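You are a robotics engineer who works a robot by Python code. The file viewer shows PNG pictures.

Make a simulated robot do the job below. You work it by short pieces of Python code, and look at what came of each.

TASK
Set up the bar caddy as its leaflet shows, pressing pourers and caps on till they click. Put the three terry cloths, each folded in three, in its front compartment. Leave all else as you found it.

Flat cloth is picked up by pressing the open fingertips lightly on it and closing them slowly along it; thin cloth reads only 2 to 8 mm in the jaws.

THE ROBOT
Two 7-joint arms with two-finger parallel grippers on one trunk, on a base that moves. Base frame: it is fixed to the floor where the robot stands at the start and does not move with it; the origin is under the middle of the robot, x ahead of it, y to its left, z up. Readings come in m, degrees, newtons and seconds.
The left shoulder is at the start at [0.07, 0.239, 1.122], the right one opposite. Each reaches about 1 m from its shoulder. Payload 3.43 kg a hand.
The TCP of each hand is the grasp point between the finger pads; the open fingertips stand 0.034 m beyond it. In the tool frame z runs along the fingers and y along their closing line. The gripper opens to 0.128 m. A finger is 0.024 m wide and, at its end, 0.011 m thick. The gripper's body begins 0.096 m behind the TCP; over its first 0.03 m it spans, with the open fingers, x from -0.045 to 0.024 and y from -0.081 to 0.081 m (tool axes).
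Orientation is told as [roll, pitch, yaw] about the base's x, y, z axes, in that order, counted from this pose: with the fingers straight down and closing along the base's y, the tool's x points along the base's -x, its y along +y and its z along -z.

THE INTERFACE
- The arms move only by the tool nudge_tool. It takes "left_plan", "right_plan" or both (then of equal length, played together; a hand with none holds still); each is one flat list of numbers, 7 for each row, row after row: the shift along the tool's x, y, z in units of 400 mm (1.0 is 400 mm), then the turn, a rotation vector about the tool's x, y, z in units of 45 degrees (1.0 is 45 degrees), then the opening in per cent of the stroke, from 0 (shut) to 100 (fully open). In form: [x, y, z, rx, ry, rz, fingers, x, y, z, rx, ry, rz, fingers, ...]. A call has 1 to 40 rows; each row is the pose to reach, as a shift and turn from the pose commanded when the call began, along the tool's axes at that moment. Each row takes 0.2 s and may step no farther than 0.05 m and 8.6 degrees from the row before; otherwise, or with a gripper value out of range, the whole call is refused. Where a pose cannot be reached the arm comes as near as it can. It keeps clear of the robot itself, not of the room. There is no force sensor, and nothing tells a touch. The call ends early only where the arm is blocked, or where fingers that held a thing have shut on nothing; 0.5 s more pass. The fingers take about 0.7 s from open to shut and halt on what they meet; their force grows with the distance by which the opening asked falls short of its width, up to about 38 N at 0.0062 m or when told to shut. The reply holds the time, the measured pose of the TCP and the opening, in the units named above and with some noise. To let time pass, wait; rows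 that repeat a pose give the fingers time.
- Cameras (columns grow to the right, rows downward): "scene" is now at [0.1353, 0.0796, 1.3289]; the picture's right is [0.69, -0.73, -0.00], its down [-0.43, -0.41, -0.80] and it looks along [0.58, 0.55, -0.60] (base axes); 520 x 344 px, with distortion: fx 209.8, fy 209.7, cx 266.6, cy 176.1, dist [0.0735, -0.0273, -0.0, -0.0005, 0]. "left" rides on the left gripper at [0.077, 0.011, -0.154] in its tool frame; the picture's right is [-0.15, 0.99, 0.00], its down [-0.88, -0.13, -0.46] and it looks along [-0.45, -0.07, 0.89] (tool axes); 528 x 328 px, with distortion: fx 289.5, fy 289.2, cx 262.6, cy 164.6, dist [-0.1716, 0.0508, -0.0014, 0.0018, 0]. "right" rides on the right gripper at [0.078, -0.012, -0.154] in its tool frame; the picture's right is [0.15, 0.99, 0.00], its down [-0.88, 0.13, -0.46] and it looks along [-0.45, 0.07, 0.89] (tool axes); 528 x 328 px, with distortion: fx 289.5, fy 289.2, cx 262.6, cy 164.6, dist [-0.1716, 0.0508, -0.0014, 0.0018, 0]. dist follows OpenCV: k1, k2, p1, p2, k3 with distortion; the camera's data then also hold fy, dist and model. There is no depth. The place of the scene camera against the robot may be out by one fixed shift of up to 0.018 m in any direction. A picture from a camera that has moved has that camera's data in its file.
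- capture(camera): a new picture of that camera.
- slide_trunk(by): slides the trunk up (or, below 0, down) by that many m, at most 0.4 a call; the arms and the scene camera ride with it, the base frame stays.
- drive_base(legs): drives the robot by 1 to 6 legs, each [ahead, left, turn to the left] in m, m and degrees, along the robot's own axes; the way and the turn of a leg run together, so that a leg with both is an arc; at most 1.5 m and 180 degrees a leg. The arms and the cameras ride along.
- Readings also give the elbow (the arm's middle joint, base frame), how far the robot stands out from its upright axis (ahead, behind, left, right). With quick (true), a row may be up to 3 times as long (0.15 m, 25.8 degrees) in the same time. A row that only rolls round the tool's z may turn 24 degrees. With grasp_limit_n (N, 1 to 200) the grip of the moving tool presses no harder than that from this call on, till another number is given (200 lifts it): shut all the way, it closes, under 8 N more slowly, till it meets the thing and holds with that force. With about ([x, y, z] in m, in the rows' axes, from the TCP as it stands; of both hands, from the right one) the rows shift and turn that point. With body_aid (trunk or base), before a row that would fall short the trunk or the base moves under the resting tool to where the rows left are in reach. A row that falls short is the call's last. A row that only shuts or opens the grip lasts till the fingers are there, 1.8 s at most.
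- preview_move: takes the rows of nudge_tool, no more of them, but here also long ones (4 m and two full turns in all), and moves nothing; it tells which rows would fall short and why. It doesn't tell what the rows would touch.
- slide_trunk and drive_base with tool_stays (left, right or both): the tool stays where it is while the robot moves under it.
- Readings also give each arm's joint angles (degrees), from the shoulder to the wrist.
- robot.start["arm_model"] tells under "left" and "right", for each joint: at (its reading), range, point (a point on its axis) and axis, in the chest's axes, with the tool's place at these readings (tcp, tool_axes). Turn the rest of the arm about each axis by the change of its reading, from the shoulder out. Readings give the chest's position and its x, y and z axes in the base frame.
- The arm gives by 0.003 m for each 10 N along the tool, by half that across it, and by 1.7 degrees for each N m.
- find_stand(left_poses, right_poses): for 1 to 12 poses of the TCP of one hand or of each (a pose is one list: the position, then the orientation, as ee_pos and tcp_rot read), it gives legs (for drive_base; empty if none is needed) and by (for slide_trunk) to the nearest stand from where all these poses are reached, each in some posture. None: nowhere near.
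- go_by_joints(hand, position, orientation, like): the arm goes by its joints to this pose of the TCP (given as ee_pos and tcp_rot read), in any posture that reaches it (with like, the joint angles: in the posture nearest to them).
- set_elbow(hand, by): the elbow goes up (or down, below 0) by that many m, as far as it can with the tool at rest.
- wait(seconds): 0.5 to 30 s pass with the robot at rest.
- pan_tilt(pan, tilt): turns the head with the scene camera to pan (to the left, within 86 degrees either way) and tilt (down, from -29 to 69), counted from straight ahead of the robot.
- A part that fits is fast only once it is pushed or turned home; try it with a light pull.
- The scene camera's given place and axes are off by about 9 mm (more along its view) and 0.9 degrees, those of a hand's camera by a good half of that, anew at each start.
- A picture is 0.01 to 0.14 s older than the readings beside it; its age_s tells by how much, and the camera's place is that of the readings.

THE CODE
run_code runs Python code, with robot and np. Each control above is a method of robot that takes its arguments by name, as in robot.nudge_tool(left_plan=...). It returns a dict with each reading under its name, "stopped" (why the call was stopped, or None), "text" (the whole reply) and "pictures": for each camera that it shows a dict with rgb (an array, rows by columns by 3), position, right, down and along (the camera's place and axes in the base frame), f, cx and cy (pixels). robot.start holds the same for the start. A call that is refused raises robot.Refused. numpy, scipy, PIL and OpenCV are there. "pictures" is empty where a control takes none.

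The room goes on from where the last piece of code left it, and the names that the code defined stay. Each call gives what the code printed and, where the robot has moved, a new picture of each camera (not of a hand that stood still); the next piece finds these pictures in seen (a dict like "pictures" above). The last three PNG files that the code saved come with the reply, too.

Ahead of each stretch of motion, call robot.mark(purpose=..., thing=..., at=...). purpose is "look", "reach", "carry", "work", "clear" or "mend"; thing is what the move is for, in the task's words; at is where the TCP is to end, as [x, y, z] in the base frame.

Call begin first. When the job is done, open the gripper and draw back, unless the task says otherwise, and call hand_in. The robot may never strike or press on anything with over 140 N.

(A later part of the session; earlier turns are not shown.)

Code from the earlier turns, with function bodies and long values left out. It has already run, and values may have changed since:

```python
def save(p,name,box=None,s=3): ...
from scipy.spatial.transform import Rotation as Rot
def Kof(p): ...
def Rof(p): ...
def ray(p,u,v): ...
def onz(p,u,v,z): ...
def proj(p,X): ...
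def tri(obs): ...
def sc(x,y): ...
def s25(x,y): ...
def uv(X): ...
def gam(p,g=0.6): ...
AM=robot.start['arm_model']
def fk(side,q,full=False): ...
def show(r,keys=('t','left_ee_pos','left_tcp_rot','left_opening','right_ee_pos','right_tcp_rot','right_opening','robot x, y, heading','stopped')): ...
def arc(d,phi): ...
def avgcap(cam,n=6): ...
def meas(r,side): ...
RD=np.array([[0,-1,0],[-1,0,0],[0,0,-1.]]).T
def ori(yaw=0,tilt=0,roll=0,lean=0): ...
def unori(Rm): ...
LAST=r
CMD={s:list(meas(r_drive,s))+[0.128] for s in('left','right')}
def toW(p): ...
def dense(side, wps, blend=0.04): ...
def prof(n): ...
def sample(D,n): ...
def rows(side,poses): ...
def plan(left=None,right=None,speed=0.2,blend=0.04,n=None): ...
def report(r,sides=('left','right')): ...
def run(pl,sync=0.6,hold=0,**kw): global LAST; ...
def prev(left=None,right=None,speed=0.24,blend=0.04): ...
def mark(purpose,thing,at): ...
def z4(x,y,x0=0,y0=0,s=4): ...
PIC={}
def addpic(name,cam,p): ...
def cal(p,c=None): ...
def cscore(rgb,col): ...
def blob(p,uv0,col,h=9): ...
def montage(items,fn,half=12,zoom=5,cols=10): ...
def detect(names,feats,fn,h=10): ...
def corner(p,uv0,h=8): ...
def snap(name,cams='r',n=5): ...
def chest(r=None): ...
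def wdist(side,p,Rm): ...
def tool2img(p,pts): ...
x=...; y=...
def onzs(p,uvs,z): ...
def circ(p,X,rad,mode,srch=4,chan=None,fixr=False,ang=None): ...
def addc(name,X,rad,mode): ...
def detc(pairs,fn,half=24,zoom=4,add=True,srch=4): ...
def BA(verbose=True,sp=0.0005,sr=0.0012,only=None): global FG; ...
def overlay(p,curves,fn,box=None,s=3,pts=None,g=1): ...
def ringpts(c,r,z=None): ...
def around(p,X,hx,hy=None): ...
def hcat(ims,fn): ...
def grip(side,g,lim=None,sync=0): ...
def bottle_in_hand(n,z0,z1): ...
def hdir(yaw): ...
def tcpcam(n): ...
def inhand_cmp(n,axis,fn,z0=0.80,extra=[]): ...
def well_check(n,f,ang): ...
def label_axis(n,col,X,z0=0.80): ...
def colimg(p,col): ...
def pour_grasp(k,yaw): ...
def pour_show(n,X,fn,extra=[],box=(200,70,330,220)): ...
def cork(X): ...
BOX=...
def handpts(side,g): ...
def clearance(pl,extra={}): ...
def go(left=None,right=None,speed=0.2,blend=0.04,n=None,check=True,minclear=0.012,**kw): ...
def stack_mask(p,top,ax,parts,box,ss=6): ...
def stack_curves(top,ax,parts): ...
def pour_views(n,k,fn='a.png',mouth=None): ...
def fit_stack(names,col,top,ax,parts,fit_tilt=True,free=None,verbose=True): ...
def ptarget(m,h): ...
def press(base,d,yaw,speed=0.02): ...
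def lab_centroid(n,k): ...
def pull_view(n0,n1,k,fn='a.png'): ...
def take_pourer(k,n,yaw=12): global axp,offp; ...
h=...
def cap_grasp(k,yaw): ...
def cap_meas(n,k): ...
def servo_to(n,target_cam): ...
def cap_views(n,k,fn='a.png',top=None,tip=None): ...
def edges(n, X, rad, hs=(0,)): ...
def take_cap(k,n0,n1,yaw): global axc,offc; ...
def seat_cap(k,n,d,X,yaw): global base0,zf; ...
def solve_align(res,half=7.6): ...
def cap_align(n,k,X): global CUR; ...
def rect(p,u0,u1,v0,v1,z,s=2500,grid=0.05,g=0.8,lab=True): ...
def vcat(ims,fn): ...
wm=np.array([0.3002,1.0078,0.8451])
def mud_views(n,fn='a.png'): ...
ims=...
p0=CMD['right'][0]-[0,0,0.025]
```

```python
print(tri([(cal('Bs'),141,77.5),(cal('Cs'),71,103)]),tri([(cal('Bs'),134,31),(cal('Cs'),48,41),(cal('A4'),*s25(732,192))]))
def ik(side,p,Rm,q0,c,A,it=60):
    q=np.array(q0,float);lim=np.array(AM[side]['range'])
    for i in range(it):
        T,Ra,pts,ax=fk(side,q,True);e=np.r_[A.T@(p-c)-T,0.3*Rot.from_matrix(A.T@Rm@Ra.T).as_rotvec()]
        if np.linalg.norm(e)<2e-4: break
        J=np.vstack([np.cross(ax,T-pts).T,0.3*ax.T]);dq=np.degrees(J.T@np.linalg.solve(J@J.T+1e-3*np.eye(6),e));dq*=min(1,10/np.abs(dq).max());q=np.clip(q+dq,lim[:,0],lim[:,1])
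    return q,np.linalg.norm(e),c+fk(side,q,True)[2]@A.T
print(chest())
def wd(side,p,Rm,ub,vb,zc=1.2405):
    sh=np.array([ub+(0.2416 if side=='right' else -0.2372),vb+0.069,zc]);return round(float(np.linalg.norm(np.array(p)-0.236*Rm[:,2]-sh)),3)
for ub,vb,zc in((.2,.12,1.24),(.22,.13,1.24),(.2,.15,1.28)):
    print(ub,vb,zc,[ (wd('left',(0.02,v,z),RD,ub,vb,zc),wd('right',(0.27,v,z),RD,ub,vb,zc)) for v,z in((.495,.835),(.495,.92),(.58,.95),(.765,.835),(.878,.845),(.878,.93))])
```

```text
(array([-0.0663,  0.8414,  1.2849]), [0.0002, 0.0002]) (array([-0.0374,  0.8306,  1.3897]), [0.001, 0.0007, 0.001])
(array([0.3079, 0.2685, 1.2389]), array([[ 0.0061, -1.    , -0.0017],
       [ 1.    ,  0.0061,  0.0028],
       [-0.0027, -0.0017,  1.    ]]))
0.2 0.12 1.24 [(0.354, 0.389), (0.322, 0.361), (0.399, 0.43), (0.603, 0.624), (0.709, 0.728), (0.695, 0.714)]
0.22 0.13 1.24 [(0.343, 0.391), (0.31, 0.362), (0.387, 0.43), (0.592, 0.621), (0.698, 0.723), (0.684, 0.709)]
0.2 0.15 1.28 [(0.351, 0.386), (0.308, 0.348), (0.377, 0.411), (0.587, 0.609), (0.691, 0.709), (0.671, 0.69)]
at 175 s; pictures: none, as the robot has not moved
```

```python
BOX['rackU']=([-1,0.785,1.24],[-0.035,1.1,2]);BOX['rackL']=([-1,0.752,0],[-0.075,1.1,1.0]);BOX['rackL2']=([-1,0.85,0],[-0.078,1.1,1.08]);BOX['foil']=([-1,0.81,0.80],[-0.038,0.845,0.842])
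BOX['bottles']=([0.008,0.978,0.8],[0.25,1.04,0.925]);BOX['tops']=([0.022,0.99,0.8],[0.315,1.025,1.016])
R90=ori(90,0)
a=CMD['right'][0]-0.085*CMD['right'][1][:,2]
mark('reach','purple cloth',[0.255,0.495,0.92])
r=go(right=[(a,),((0.345,0.76,0.98),ori(140,-15)),((0.352,0.645,0.925),R90,0.042)],left=[((0.02,0.66,1.05),ori(10,15)),((0.122,0.645,0.925),R90,0.042)],speed=0.24,blend=0.06,minclear=-1)
r=robot.drive_base(legs=[[-0.148,0.098,0.4]]);LAST=r
for s in('left','right'): CMD[s][0],CMD[s][1]=meas(LAST,s)
report(r);x,y,h=r['robot x, y, heading'];print(uv([x,y,0]),h)
snap('h0','rls',5)
hcat([rect(n,-.06,.36,.44,.84,.804,1050) for n in('h0s','h0l','h0r')],'a.png')
```

```text
Traceback (most recent call last):
  File "code80", line 7, in <module>
    r=go(right=[(a,),((0.345,0.76,0.98),ori(140,-15)),((0.352,0.645,0.925),R90,0.042)],left=[((0.02,0.66,1.05),ori(10,15)),((0.122,0.645,0.925),R90,0.042)],speed=0.24,blend=0.06,minclear=-1)
  File "code42", line 24, in go
    if 'every row is in reach' not in t or 'short' in t: raise RuntimeError(t)
                                                         ^^^^^^^^^^^^^^^^^^^^^
RuntimeError: left hand would fall short: row 3, 4, 5, 6, 7, 8, 9, 10, 11, 12, 13, 14, 15, 16, 17, 18, 19 (row 3: joint 4 at its end (1 is at the shoulder); short by 0.015 m and 5.0 degrees; another posture of the arm reaches the last pose; with body_aid the robot looks for a place from which the rows are in reach)
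at 175 s; pictures: scene
```

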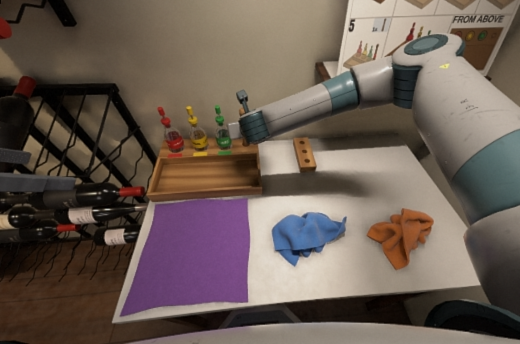

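```python
Lw=[((-0.04,0.69,1.08),ori(-15,10)),((0.07,0.685,0.99),ori(45,0)),((0.122,0.66,0.925),R90,0.042)]
Rw=[(a,),((0.345,0.76,0.98),ori(140,-15)),((0.352,0.66,0.925),R90,0.042)]
pl=plan(left=Lw,right=Rw,speed=0.24,blend=0.06)
print([round(wdist('left',p,R_),3) for p,R_,g in pl['left']]);print(clearance({k:v[3:] for k,v in pl.items()}))
r=go(right=Rw,left=Lw,speed=0.24,blend=0.06,minclear=-1)
```

```text
[np.float64(0.331), np.float64(0.328), np.float64(0.326), np.float64(0.33), np.float64(0.338), np.float64(0.341), np.float64(0.338), np.float64(0.336), np.float64(0.335), np.float64(0.337), np.float64(0.34), np.float64(0.344), np.float64(0.347), np.float64(0.345), np.float64(0.342), np.float64(0.339), np.float64(0.338), np.float64(0.337), np.float64(0.337), np.float64(0.336)]
{('right', 'tops'): 0.05}
Traceback (most recent call last):
  File "code81", line 6, in <module>
    r=go(right=Rw,left=Lw,speed=0.24,blend=0.06,minclear=-1)
  File "code42", line 24, in go
    if 'every row is in reach' not in t or 'short' in t: raise RuntimeError(t)
                                                         ^^^^^^^^^^^^^^^^^^^^^
RuntimeError: left hand would fall short: row 19, 20 (row 19: joint 6, 7 at its end (1 is at the shoulder); short by 0.003 m and 2.0 degrees; another posture of the arm reaches the last pose; with body_aid the robot looks for a place from which the rows are in reach)
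at 175 s; pictures: scene
```

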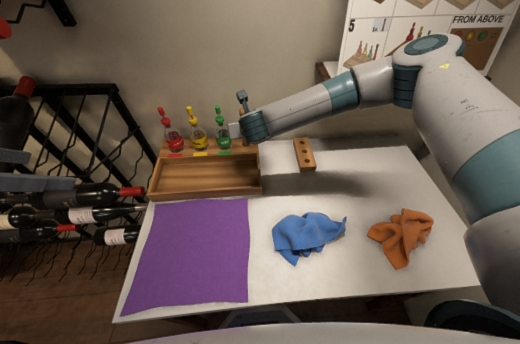

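```python
RLm=ori(-90,0)
Lw=[((-0.03,0.685,1.08),ori(-45,12)),((0.07,0.68,1.0),ori(-70,0)),((0.145,0.66,0.925),RLm,0.042)]
Rw=[(a,),((0.345,0.76,0.98),ori(140,-15)),((0.342,0.66,0.925),R90,0.042)]
pl=plan(left=Lw,right=Rw,speed=0.24,blend=0.06)
cl=clearance({'left':pl['left'],'right':pl['right'][3:]});print(cl);assert min(cl.values())>0.015
r=go(right=Rw,left=Lw,speed=0.24,blend=0.06,minclear=-1)
r=robot.drive_base(legs=[[-0.148,0.098,0.4]]);LAST=r
for s in('left','right'): CMD[s][0],CMD[s][1]=meas(LAST,s)
report(r);x,y,h=r['robot x, y, heading'];print(uv([x,y,0]),h)
snap('h0','rls',5)
hcat([rect(n,-.06,.36,.44,.84,.804,1050) for n in('h0s','h0l','h0r')],'a.png')
```

```text
{('left', 'rackU'): 0.032, ('left', 'rackL'): 0.034}
clearance {('left', 'rackU'): 0.032, ('left', 'rackL'): 0.034, ('right', 'bottles'): 0.014, ('right', 'tops'): 0.0}
t 179.3 rows 19
left at [0.1452 0.6598 0.9251] {'yaw': np.float64(-90.3), 'tilt': np.float64(0.2), 'lean': np.float64(0.3)} open 0.042 | cmd err [ 0.1931 -0.1629  0.1   ] elbow [-0.19  0.65  1.11] q [66.9, 41.9, -78.7, 139.9, 75.0, -99.9, 4.9]
right at [0.3413 0.6597 0.9258] {'yaw': np.float64(90.0), 'tilt': np.float64(-0.2), 'lean': np.float64(0.0)} open 0.0437 | cmd err [-0.6738 -0.3002  0.8   ] elbow [0.67 0.74 1.15] q [78.1, 20.2, -91.5, 130.1, 77.7, -93.0, 19.4]
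left at [0.0437 0.5106 0.9255] {'yaw': np.float64(-89.8), 'tilt': np.float64(0.2), 'lean': np.float64(0.3)} open 0.042 | cmd err [0. 0. 0.] elbow [-0.29  0.5   1.11] q [67.0, 41.9, -78.7, 139.9, 75.1, -99.9, 5.0]
right at [0.2403 0.5121 0.9263] {'yaw': np.float64(90.5), 'tilt': np.float64(-0.2), 'lean': np.float64(0.0)} open 0.0437 | cmd err [0. 0. 0.] elbow [0.57 0.59 1.15] q [78.1, 20.2, -91.5, 130.1, 77.7, -93.1, 19.4]
[0.2126 0.1156 0.    ] 68.3
at 181 s; pictures: scene, right, left, a.png
```

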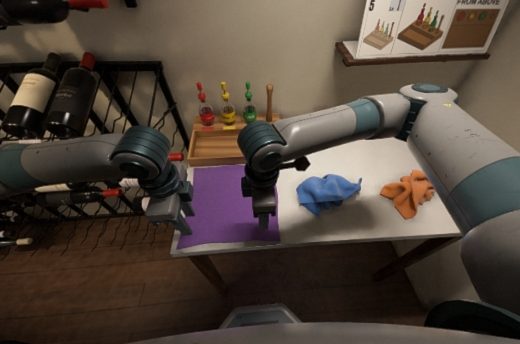

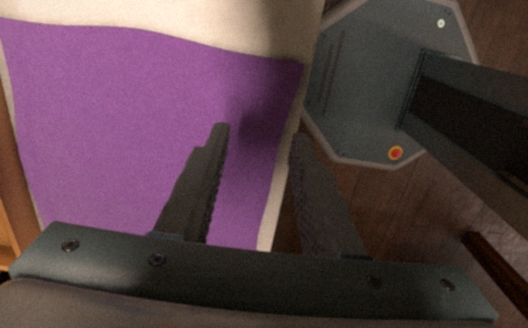

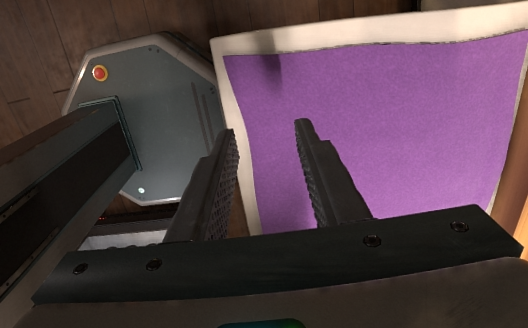

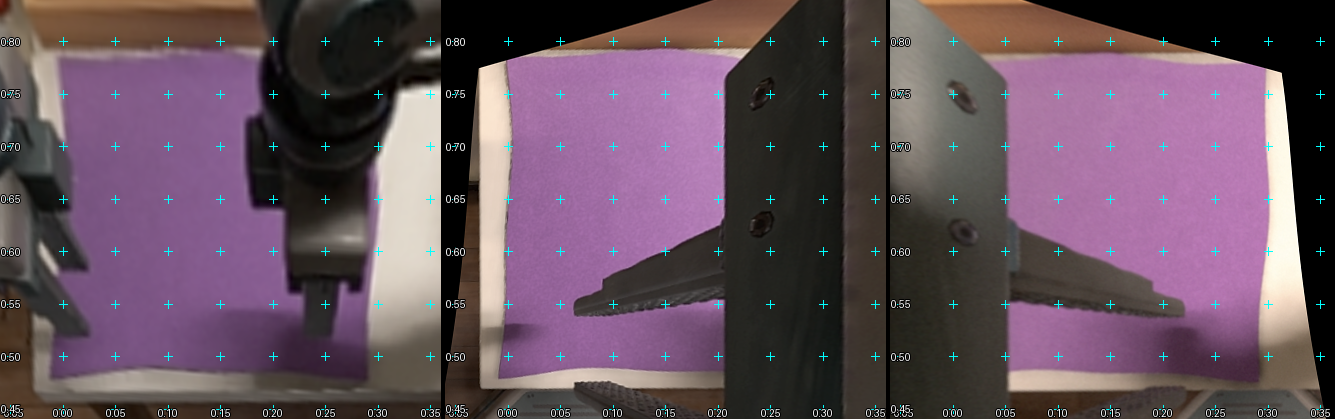

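```python
ZP=0.8345
pL=np.array([0.045,0.487+0.007+0.017,ZP]);pR=np.array([0.242,0.483+0.007+0.017,ZP])
mark('reach','purple cloth',pR)
r=go(left=[(pL+[0,0,0.02],RLm,0.034),(pL+[0,0,0.008],)],right=[(pR+[0,0,0.02],R90,0.034),(pR+[0,0,0.008],)],speed=0.12)
r=go(left=[(pL,)],right=[(pR,)],speed=0.03,sync=0)
snap('h1','rl',4)
hcat([overlay(cal(n),[],None,(190,70,340,220),4.4,g=.8) for n in('h1l','h1r')],'a.png')
```

```text
t 183.7 rows 6
left at [0.0452 0.5121 0.8422] {'yaw': np.float64(-89.7), 'tilt': np.float64(0.2), 'lean': np.float64(0.1)} open 0.0349 | cmd err [ 0.1505  1.103  -0.3   ] elbow [-0.29  0.48  1.07] q [58.7, 42.3, -84.2, 134.7, 62.4, -94.7, 0.2]
right at [0.2413 0.5082 0.8417] {'yaw': np.float64(90.0), 'tilt': np.float64(0.2), 'lean': np.float64(0.2)} open 0.0347 | cmd err [-0.7034  1.1962 -0.8   ] elbow [0.57 0.57 1.1 ] q [70.3, 20.8, -97.9, 126.3, 66.3, -89.1, 17.1]
t 184.8 rows 2
left at [0.0451 0.512  0.8381] {'yaw': np.float64(-90.1), 'tilt': np.float64(-0.1), 'lean': np.float64(0.5)} open 0.034 | cmd err [0.0952 0.9729 3.6   ] elbow [-0.29  0.48  1.06] q [58.3, 42.1, -84.7, 134.4, 61.4, -94.7, -0.2]
right at [0.2416 0.5077 0.8373] {'yaw': np.float64(90.0), 'tilt': np.float64(0.2), 'lean': np.float64(0.0)} open 0.0319 | cmd err [-0.3859  0.6774  2.8   ] elbow [0.57 0.57 1.09] q [69.9, 20.9, -98.2, 126.0, 65.6, -88.8, 16.8]
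at 185 s; pictures: scene, right, left, a.png
```

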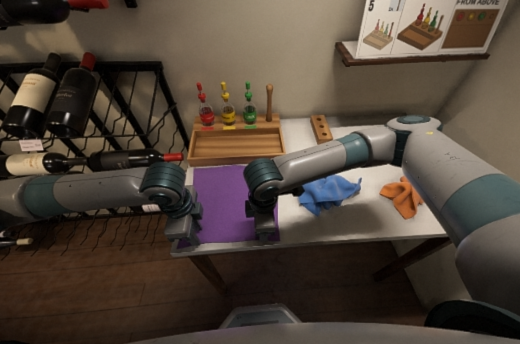

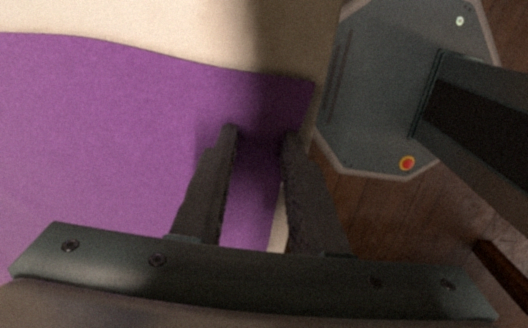

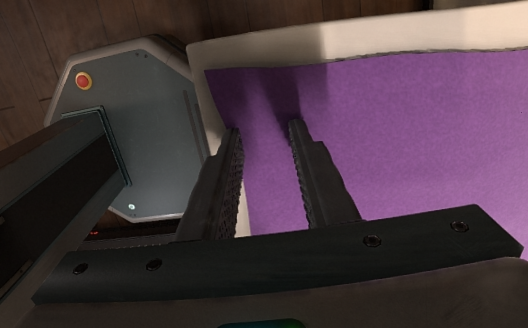

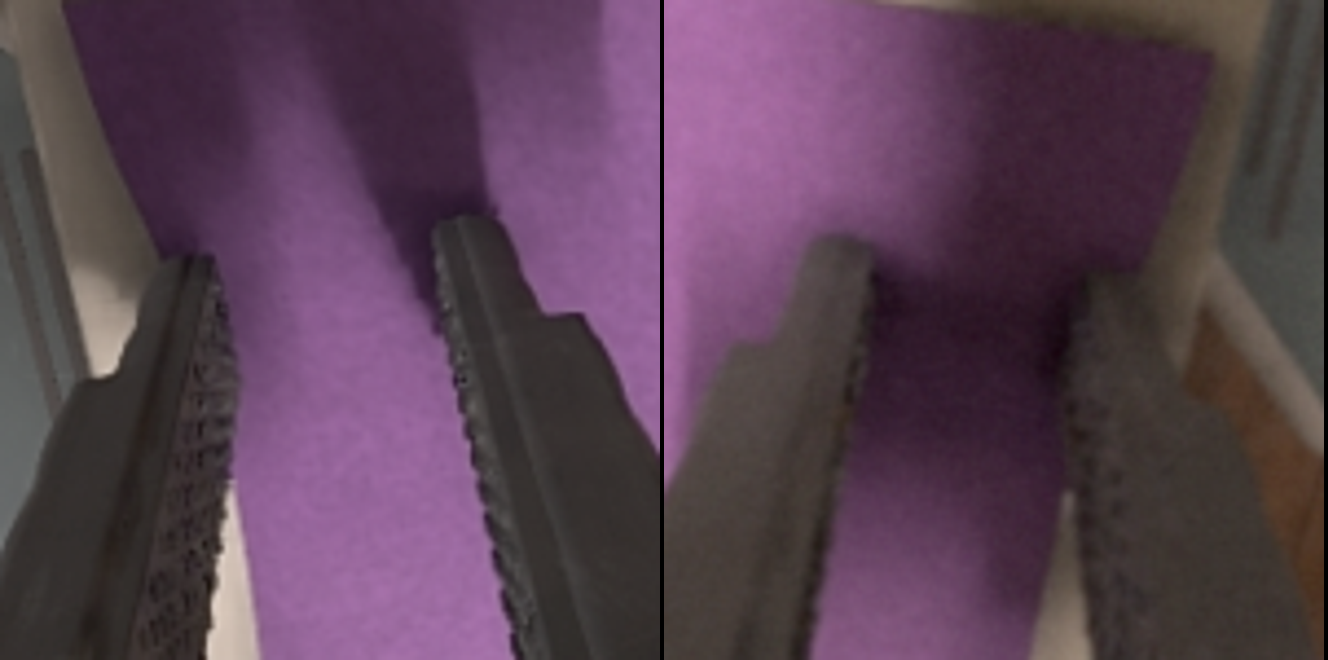

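```python
def pinch(sides,steps=None,shift=None,dz=0.001):
    pl={}
    for s in sides:
        p,Rm,g=CMD[s];n=steps or int(np.ceil(g/0.0065));gs=np.linspace(g,0,n+1)[1:];sh=np.zeros(3) if shift is None or s not in shift else np.array(shift[s],float)
        pl[s]=[(p+[0,0,dz]+sh*(i+1)/n,Rm,float(x)) for i,x in enumerate(gs)]
    m=max(len(v) for v in pl.values());pl={s:v+[v[-1]]*(m-len(v)) for s,v in pl.items()}
    return run(pl,sync=0,hold=1)
mark('work','purple cloth',pR)
r=pinch(['left','right'])
snap('h2','rls',4)
hcat([overlay(cal(n),[],None,(190,50,340,220),4.4,g=.7) for n in('h2l','h2r')],'a.png')
```

```text
t 191.3 rows 7
left at [0.045  0.5122 0.8382] {'yaw': np.float64(-90.2), 'tilt': np.float64(0.3), 'lean': np.float64(0.1)} open 0.0042 | cmd err [0.0203 1.1583 2.7   ] elbow [-0.29  0.48  1.06] q [58.3, 42.3, -84.4, 134.2, 61.9, -94.2, -0.7]
right at [0.2419 0.5073 0.8376] {'yaw': np.float64(90.0), 'tilt': np.float64(0.3), 'lean': np.float64(-0.1)} open 0.0056 | cmd err [-0.1059  0.2512  2.1   ] elbow [0.57 0.57 1.09] q [69.9, 21.0, -98.2, 126.3, 65.4, -88.8, 17.0]
at 191 s; pictures: scene, right, left, a.png
```

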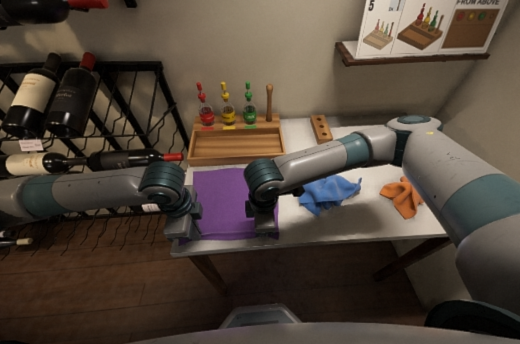

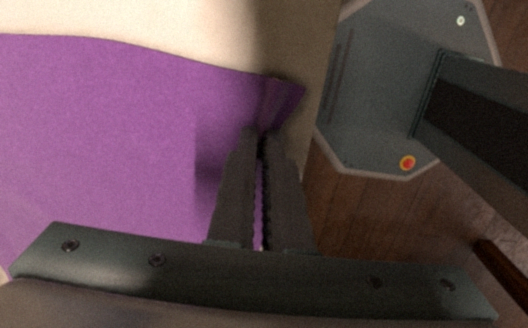

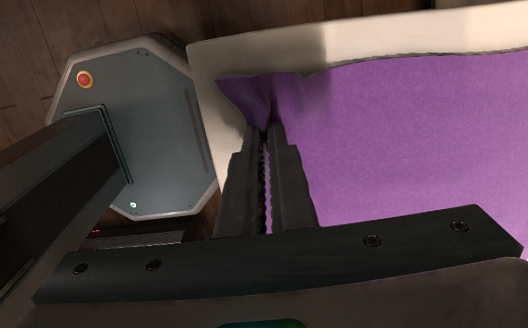

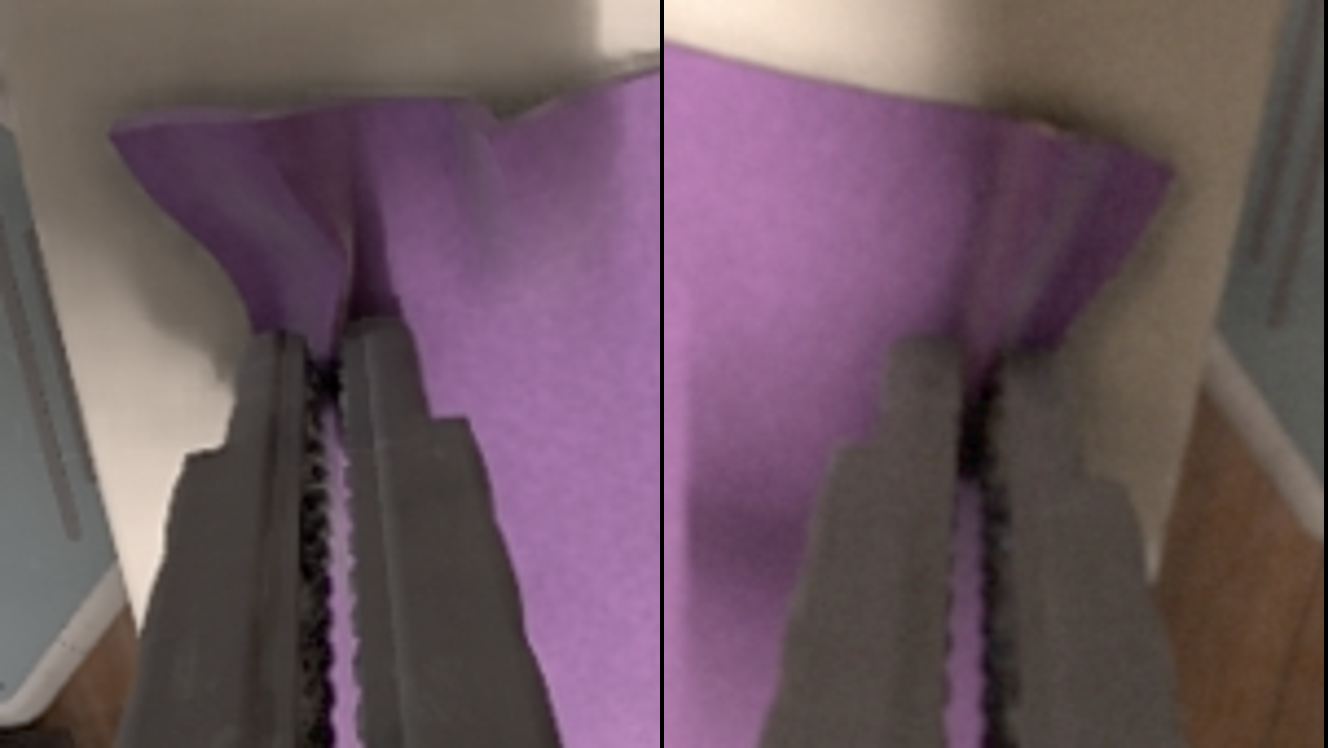

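```python
im0=rect('h2s',-.06,.36,.44,.84,.804,1500)
def arcwps(p,v1,h,z1,n=8,du=0):
    out=[]
    for t in np.linspace(0,1,n+1)[1:]:
        a=np.pi*t;out.append((np.array([p[0]+du*t,p[1]+(v1-p[1])*(1-np.cos(a))/2,p[2]+(z1-p[2])*t+h*np.sin(a)]),))
    return out
pl_,pr_=CMD['left'][0].copy(),CMD['right'][0].copy()
mark('work','purple cloth',[0.242,0.625,0.852])
r=go(left=arcwps(pl_,0.629,0.05,0.852),right=arcwps(pr_,0.625,0.05,0.852),speed=0.09,sync=0.3)
snap('h3','rls',4)
hcat([im0,rect('h3s',-.06,.36,.44,.84,.804,1500)],'a.png')
hcat([overlay(cal(n),[],None,(100,20,430,240),2,g=.7) for n in('h3l','h3r')],'b.png')
```

```text
t 194.5 rows 13
left at [0.0448 0.6295 0.852 ] {'yaw': np.float64(-90.2), 'tilt': np.float64(0.1), 'lean': np.float64(0.0)} open 0.0042 | cmd err [-0.1637  0.5364  0.    ] elbow [-0.27  0.51  1.09] q [64.0, 39.0, -80.4, 116.0, 68.6, -92.1, -15.5]
right at [0.2415 0.6252 0.8523] {'yaw': np.float64(90.0), 'tilt': np.float64(0.2), 'lean': np.float64(0.0)} open 0.0053 | cmd err [-0.5146  0.1856  0.3   ] elbow [0.58 0.58 1.13] q [74.6, 21.4, -94.5, 109.1, 72.8, -85.1, -1.0]
at 194 s; pictures: scene, right, left, a.png, b.png
```

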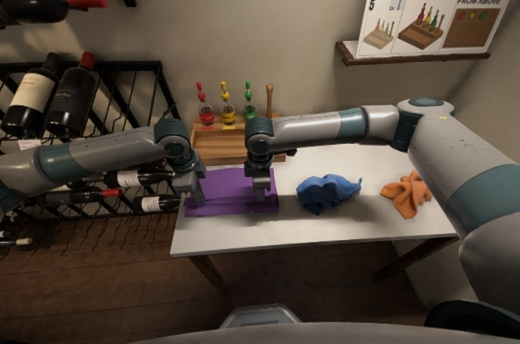

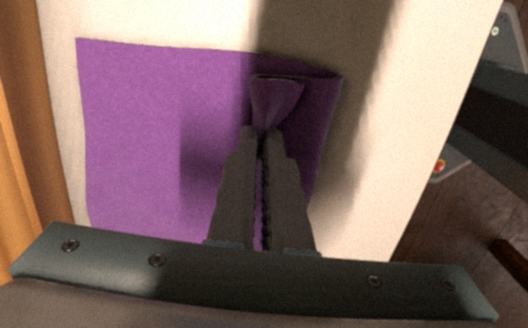

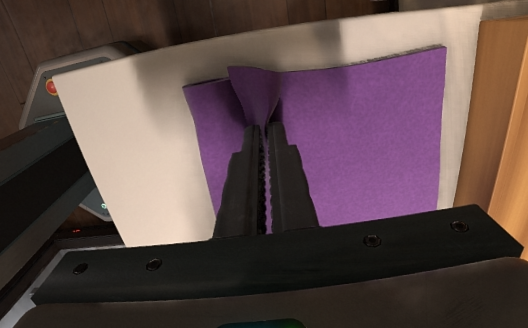

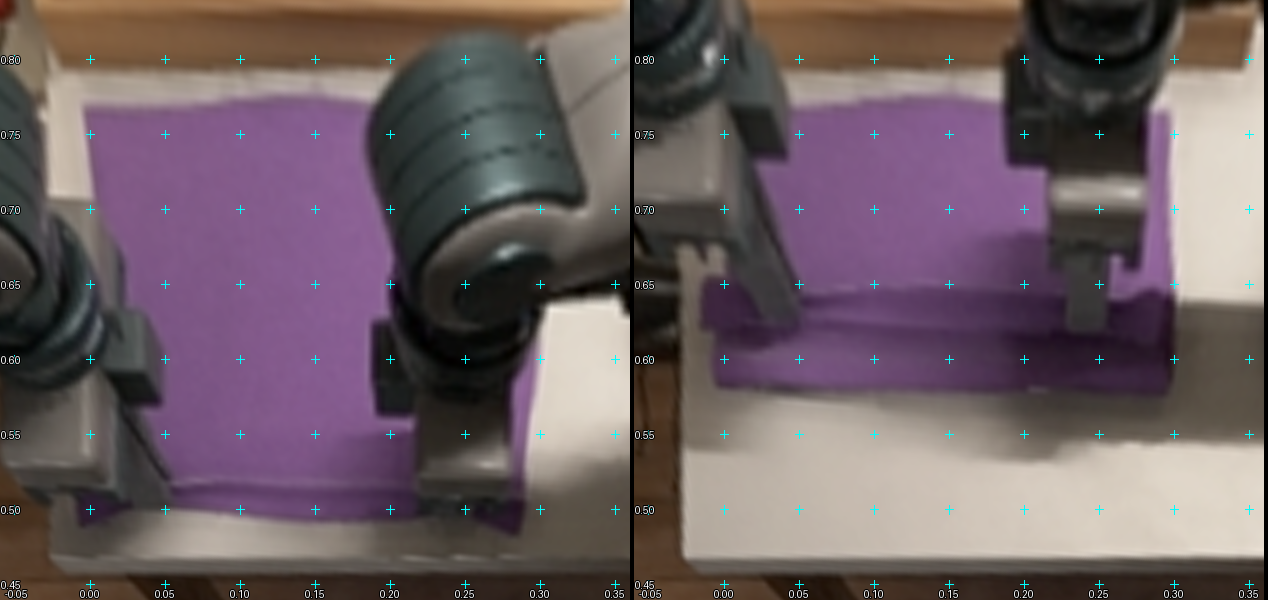

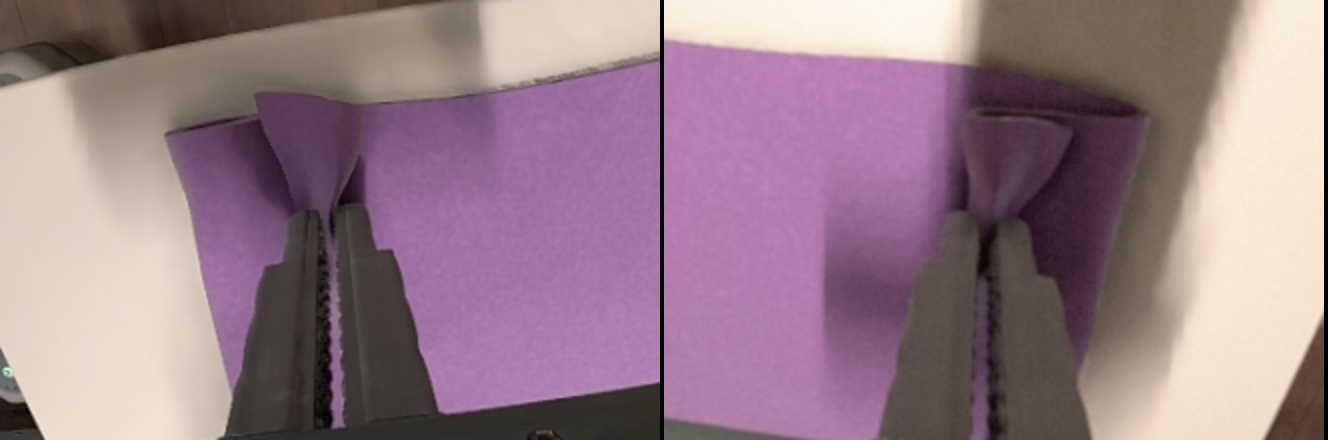

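```python
pl_,pr_=CMD['left'][0]+[0,-0.013,-0.002],CMD['right'][0]+[0,-0.013,-0.002]
r=go(left=[(pl_,)],right=[(pr_,)],speed=0.05,sync=0.3)
mark('clear','purple cloth',pr_+[0,0.01,0.05])
r=grip(['left','right'],0.03)
r=go(left=[(pl_+[0,0.0,0.02],),(pl_+[0,0.02,0.06],)],right=[(pr_+[0,0,0.02],),(pr_+[0,0.02,0.06],)],speed=0.1)
snap('h4','rls',4)
hcat([rect(n,-.06,.36,.50,.84,.808,1050) for n in('h4s','h4l','h4r')],'a.png')
hcat([overlay(cal(n),[],None,(100,0,430,240),2,g=.7) for n in('h4l','h4r')],'b.png')
```

```text
t 195.3 rows 2
left at [0.0453 0.6168 0.8501] {'yaw': np.float64(-90.2), 'tilt': np.float64(0.2), 'lean': np.float64(0.1)} open 0.0042 | cmd err [0.3938 0.6385 0.1   ] elbow [-0.27  0.5   1.09] q [63.3, 39.4, -80.7, 118.1, 68.0, -92.2, -13.9]
right at [0.242  0.613  0.8503] {'yaw': np.float64(90.0), 'tilt': np.float64(0.3), 'lean': np.float64(-0.2)} open 0.0053 | cmd err [0.1463 0.9314 0.21  ] elbow [0.58 0.58 1.12] q [74.1, 21.7, -94.8, 111.2, 71.9, -85.3, 0.9]
t 196.1 rows 1
left at [0.045  0.6169 0.8499] {'yaw': np.float64(-90.2), 'tilt': np.float64(0.2), 'lean': np.float64(0.0)} open 0.0301 | cmd err [-0.0774  0.52   -0.13  ] elbow [-0.28  0.5   1.09] q [63.3, 39.5, -80.6, 118.1, 68.1, -92.2, -13.9]
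right at [0.2418 0.6126 0.8501] {'yaw': np.float64(90.0), 'tilt': np.float64(0.1), 'lean': np.float64(0.0)} open 0.0303 | cmd err [-0.0634  0.2615 -0.053 ] elbow [0.58 0.58 1.12] q [74.1, 21.6, -94.8, 111.1, 72.1, -85.5, 1.0]
t 197.6 rows 6
left at [0.0452 0.6366 0.9093] {'yaw': np.float64(-90.2), 'tilt': np.float64(0.2), 'lean': np.float64(0.0)} open 0.0301 | cmd err [ 0.2695  0.4333 -0.7   ] elbow [-0.27  0.52  1.12] q [69.2, 39.0, -78.1, 117.5, 74.9, -95.7, -14.3]
right at [0.2419 0.6319 0.9098] {'yaw': np.float64(90.0), 'tilt': np.float64(0.1), 'lean': np.float64(0.1)} open 0.0303 | cmd err [ 0.0435 -0.1279 -0.29  ] elbow [0.58 0.59 1.16] q [78.9, 21.7, -90.9, 110.7, 78.4, -88.8, -0.7]
at 198 s; pictures: scene, right, left, a.png, b.png
```

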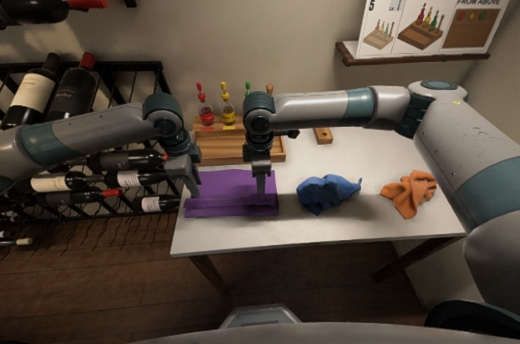

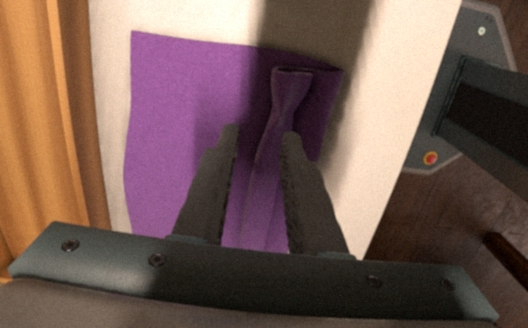

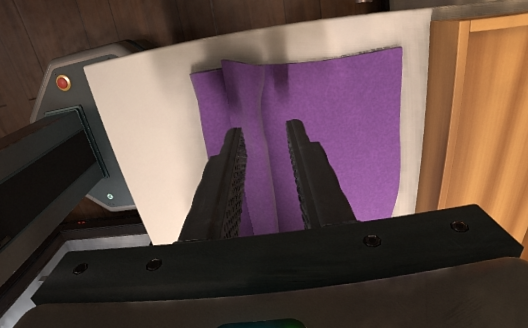

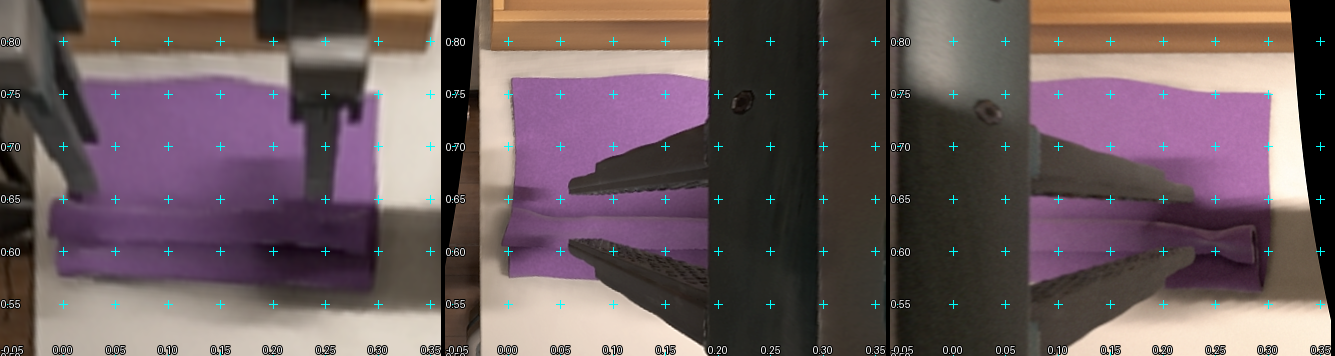

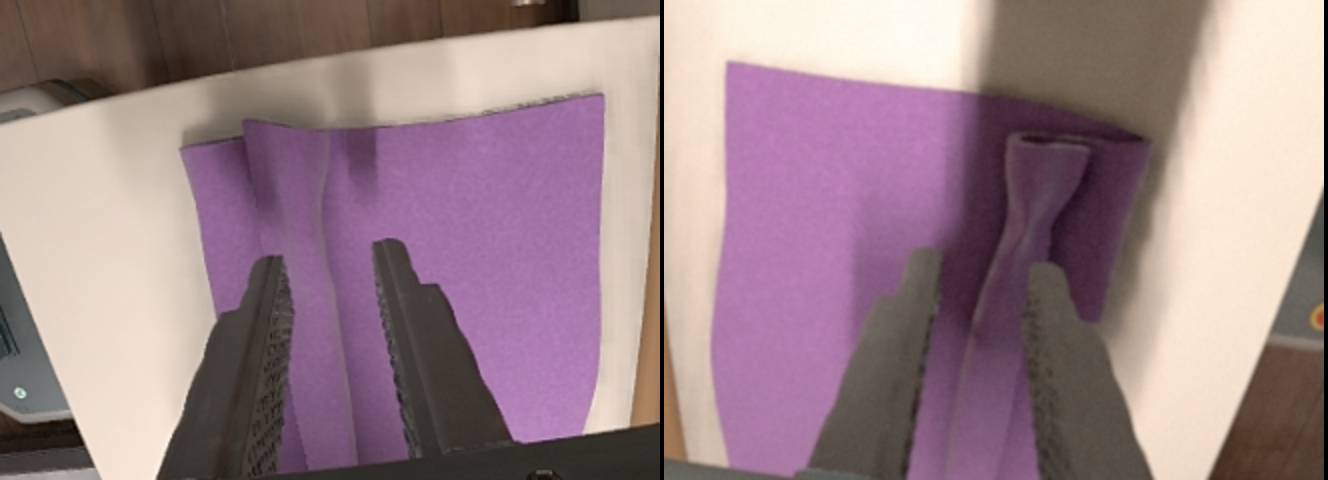

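```python
ZP=0.8355
pL=np.array([0.05,0.764-0.099,ZP]);pR=np.array([0.248,0.753-0.099,ZP])
mark('reach','purple cloth',pR)
r=go(left=[(pL+[0,0,0.03],RLm,0.03),(pL+[0,0,0.008],),(pL,)],right=[(pR+[0,0,0.03],R90,0.03),(pR+[0,0,0.008],),(pR,)],speed=0.07,blend=0.01,sync=0)
snap('i0','rl',3)
mark('work','purple cloth',pR)
r=pinch(['left','right'],steps=3,dz=0.0005)
snap('i1','rls',3)
hcat([overlay(cal(n),[],None,(170,30,350,200),1.85,g=.7) for n in('i0l','i0r','i1l','i1r')],'a.png')
```

```text
t 199.7 rows 9
left at [0.0498 0.6653 0.8387] {'yaw': np.float64(-89.7), 'tilt': np.float64(-0.3), 'lean': np.float64(0.1)} open 0.0301 | cmd err [-0.1996  0.3002  3.2   ] elbow [-0.25  0.52  1.09] q [64.4, 36.2, -81.0, 108.2, 68.2, -90.4, -19.6]
right at [0.2478 0.6537 0.8379] {'yaw': np.float64(90.0), 'tilt': np.float64(0.2), 'lean': np.float64(-0.1)} open 0.0303 | cmd err [-0.2441 -0.2882  2.4   ] elbow [0.58 0.58 1.12] q [73.3, 21.4, -93.9, 103.5, 72.2, -83.9, -6.4]
t 202.1 rows 4
left at [0.05   0.6656 0.8388] {'yaw': np.float64(-89.8), 'tilt': np.float64(-0.1), 'lean': np.float64(-0.1)} open 0.004 | cmd err [0.0037 0.598  2.8   ] elbow [-0.25  0.52  1.09] q [64.4, 36.2, -80.8, 108.0, 68.4, -90.3, -19.8]
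right at [0.2475 0.6549 0.8378] {'yaw': np.float64(90.0), 'tilt': np.float64(-0.1), 'lean': np.float64(0.1)} open 0.0037 | cmd err [-0.5082  0.8993  1.8   ] elbow [0.58 0.58 1.12] q [73.4, 21.2, -93.8, 103.0, 72.5, -84.2, -6.6]
at 202 s; pictures: scene, right, left, a.png
```

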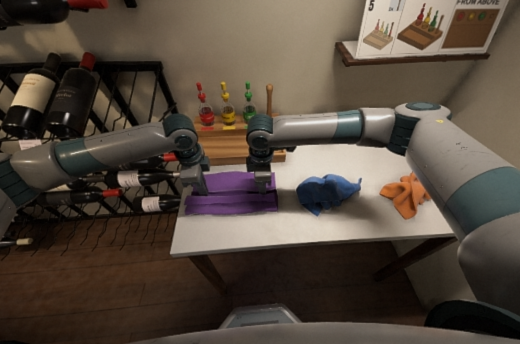

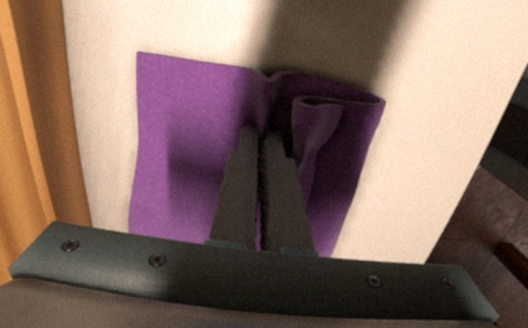

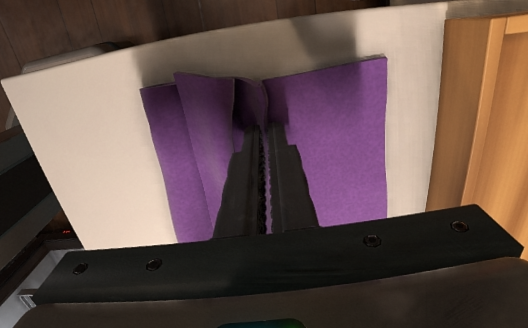

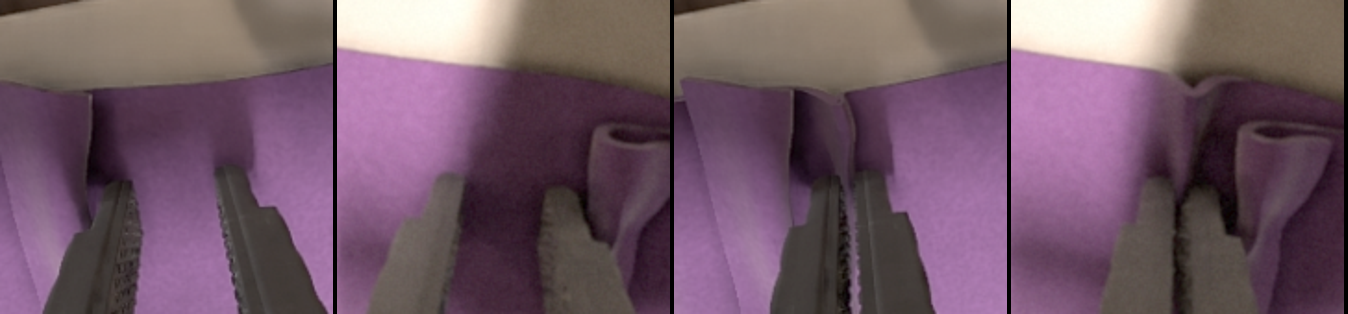

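```python
mark('carry','purple cloth',[0.262,0.66,1.06])
r=go(left=[((0.052,0.645,0.93),),((0.064,0.66,1.06),)],right=[((0.25,0.64,0.93),),((0.262,0.66,1.06),)],speed=0.13,sync=0.5)
snap('i2','rls',4)
hcat([overlay(cal('i2s'),[],None,(150,110,320,250),3.6,g=.7),overlay(cal('i2l'),[],None,(170,0,350,220),2.2,g=.7),overlay(cal('i2r'),[],None,(170,0,350,220),2.2,g=.7)],'a.png')
```

```text
t 205.0 rows 12
left at [0.0651 0.6605 1.0603] {'yaw': np.float64(-89.8), 'tilt': np.float64(-0.3), 'lean': np.float64(-0.2)} open 0.004 | cmd err [1.1185 0.488  0.3   ] elbow [-0.25  0.55  1.24] q [88.6, 35.4, -78.4, 113.3, 93.1, -100.6, -11.8]
right at [0.2615 0.6603 1.06  ] {'yaw': np.float64(89.9), 'tilt': np.float64(-0.2), 'lean': np.float64(0.1)} open 0.0037 | cmd err [-0.5255  0.333   0.    ] elbow [0.59 0.59 1.25] q [91.1, 23.3, -82.1, 108.1, 93.4, -97.7, -4.7]
at 206 s; pictures: scene, right, left, a.png
```

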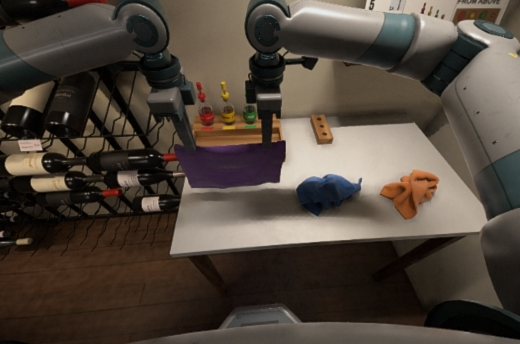

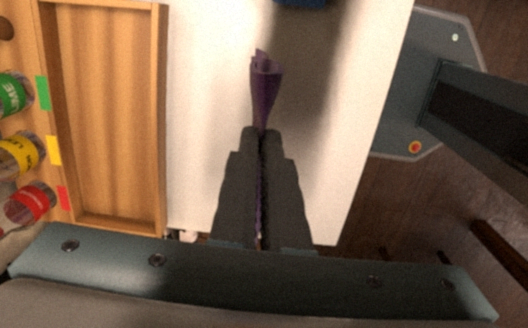

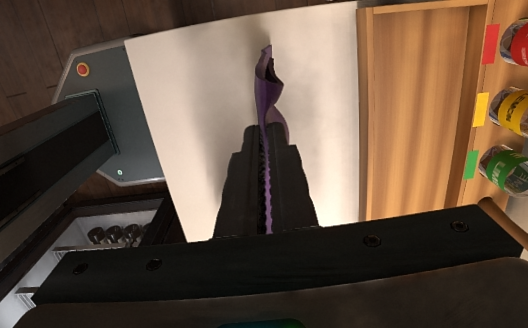

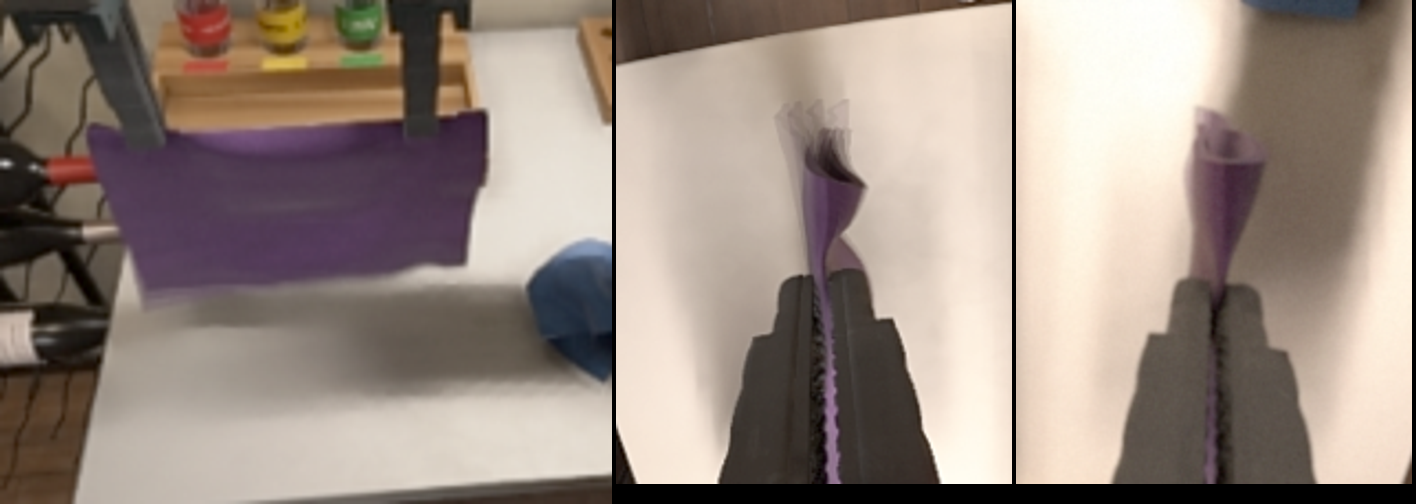

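```python
def rectv(p,u0,u1,z0,z1,v,s=2500,grid=0.05,g=0.7):
    if isinstance(p,str): p=cal(p)
    q=dict(p);M=np.array([[1,0,0],[0,0,1.],[0,-1,0]])
    for k in('position','right','down','along'): q[k]=M@p[k]
    return rect(q,u0,u1,z0,z1,-v,s,grid,g)
snap('i3','rls',1)
hcat([rectv('i3s',-.03,.36,.78,1.10,.66,2000),overlay(cal('i3l'),[],None,(230,30,310,150),5,g=.7)],'a.png')
```

```text
at 209 s; pictures: a.png
```

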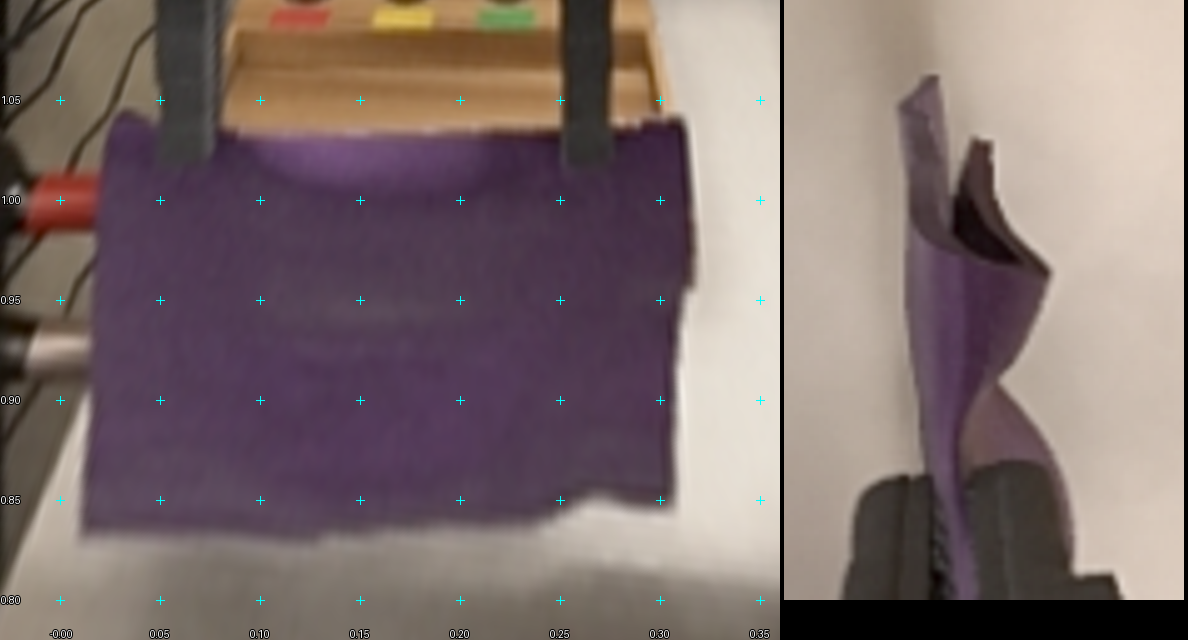

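```python
def lean(Rm,a): return Rot.from_euler('x',a,degrees=True).as_matrix()@Rm
def tipwp(side,u,v,z,a,g=None):
    Rm=lean(RLm if side=='left' else R90,a);return (np.array([u,v,z])-0.034*Rm[:,2],Rm,g)
def both(pts,uL,uR,dv=(0,0),dz=(0,0)):
    return dict(left=[tipwp('left',uL,p[0]+dv[0],p[1]+dz[0],*p[2:]) for p in pts],right=[tipwp('right',uR,p[0]+dv[1],p[1]+dz[1],*p[2:]) for p in pts])
uL,uR=0.065,0.263
pts=[(0.80,1.035,8),(0.838,1.025,10),(0.846,1.0,10),(0.937,0.908,12)]
mark('work','purple cloth',tipwp('right',uR,*pts[-1])[0])
r=go(**both(pts,uL,uR,dz=(0,-0.003)),speed=0.09,blend=0.015,sync=0.5)
snap('j0','rls',2)
hcat([overlay(cal('j0s'),[],None,(170,90,310,190),4,g=.7),overlay(cal('j0l'),[],None,(130,0,380,220),1.8,g=.7),overlay(cal('j0r'),[],None,(150,0,400,220),1.8,g=.7)],'a.png')
hcat([rect(n,-.04,.36,.76,1.0,.813,1650) for n in('j0l','j0r')],'b.png')
```

```text
clearance {('left', 'rackU'): 0.0, ('left', 'rackL2'): 0.038, ('left', 'bottles'): 0.03, ('left', 'tops'): 0.037, ('right', 'bottles'): 0.03, ('right', 'tops'): 0.034}
Traceback (most recent call last):
  File "code90", line 10, in <module>
    r=go(**both(pts,uL,uR,dz=(0,-0.003)),speed=0.09,blend=0.015,sync=0.5)
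  File "code42", line 27, in go
    if cl and min(cl.values())<minclear: raise RuntimeError('too near')
                                         ^^^^^^^^^^^^^^^^^^^^^^^^^^^^^^
RuntimeError: too near
at 209 s; pictures: scene
```

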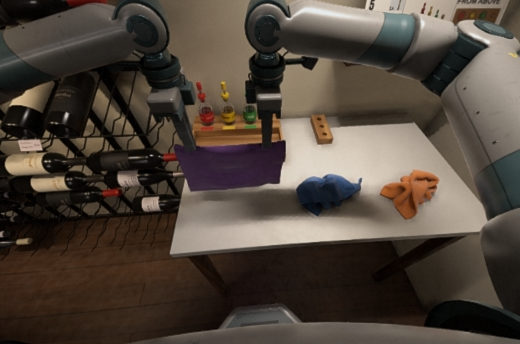

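```python
pts=[(0.77,1.035,17),(0.838,1.025,20),(0.846,1.0,20),(0.937,0.908,18)]
r=go(**both(pts,uL,uR,dz=(0,-0.003)),speed=0.09,blend=0.015,sync=0.5)
snap('j0','rls',2)
hcat([overlay(cal('j0s'),[],None,(170,90,310,190),4,g=.7),overlay(cal('j0l'),[],None,(130,0,380,220),1.8,g=.7),overlay(cal('j0r'),[],None,(150,0,400,220),1.8,g=.7)],'a.png')
hcat([rect(n,-.04,.36,.76,1.0,.813,1650) for n in('j0l','j0r')],'b.png')
```

```text
clearance {('left', 'rackU'): 0.003, ('left', 'rackL2'): 0.038, ('left', 'bottles'): 0.031, ('left', 'tops'): 0.043, ('right', 'bottles'): 0.031, ('right', 'tops'): 0.041}
Traceback (most recent call last):
  File "code91", line 3, in <module>
    r=go(**both(pts,uL,uR,dz=(0,-0.003)),speed=0.09,blend=0.015,sync=0.5)
  File "code42", line 27, in go
    if cl and min(cl.values())<minclear: raise RuntimeError('too near')
                                         ^^^^^^^^^^^^^^^^^^^^^^^^^^^^^^
RuntimeError: too near
at 209 s; pictures: scene
```

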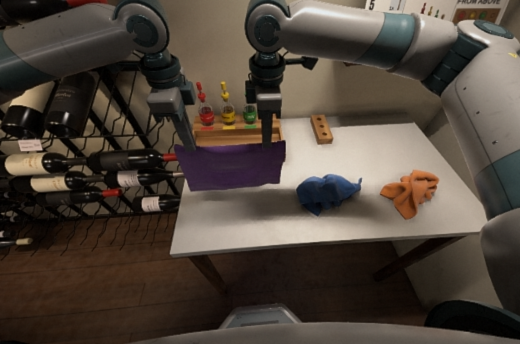

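```python
print('peg',tri([(cal('Cs'),55,113),(cal('Bs'),131,84)]))
BOX['rackU']=([-1,0.785,1.24],[-0.095,1.1,2]);BOX['neck1']=([-1,0.82,1.265],[-0.048,0.862,1.305]);BOX['neck2']=([-1,0.808,1.368],[-0.025,0.852,2])
r=go(**both(pts,uL,uR,dz=(0,-0.003)),speed=0.09,blend=0.015,sync=0.5,minclear=0.02)
snap('j0','rls',2)
hcat([overlay(cal('j0s'),[],None,(170,90,310,190),4,g=.7),overlay(cal('j0l'),[],None,(130,0,380,220),1.8,g=.7),overlay(cal('j0r'),[],None,(150,0,400,220),1.8,g=.7)],'a.png')
hcat([rect(n,-.04,.36,.76,1.0,.813,1650) for n in('j0l','j0r')],'b.png')
```

```text
peg (array([-0.0858,  0.8178,  1.2738]), [0.0003, 0.0003])
clearance {('left', 'rackL2'): 0.038, ('left', 'bottles'): 0.031, ('left', 'tops'): 0.043, ('left', 'neck1'): 0.039, ('right', 'bottles'): 0.031, ('right', 'tops'): 0.041}
t 213.4 rows 21
left at [0.0648 0.9271 0.9405] {'yaw': np.float64(-89.8), 'tilt': np.float64(0.0), 'lean': np.float64(18.2)} open 0.004 | cmd err [-0.1742  0.598   0.1641] elbow [-0.16  0.59  1.18] q [80.5, 21.8, -83.5, 69.0, 67.0, -77.0, -41.6]
right at [0.2626 0.9271 0.9373] {'yaw': np.float64(90.0), 'tilt': np.float64(0.0), 'lean': np.float64(-17.9)} open 0.0037 | cmd err [-0.3703  0.5965 -0.0359] elbow [0.5  0.61 1.19] q [82.8, 11.4, -88.3, 62.3, 69.0, -75.7, -36.7]
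at 214 s; pictures: scene, right, left, a.png, b.png
```

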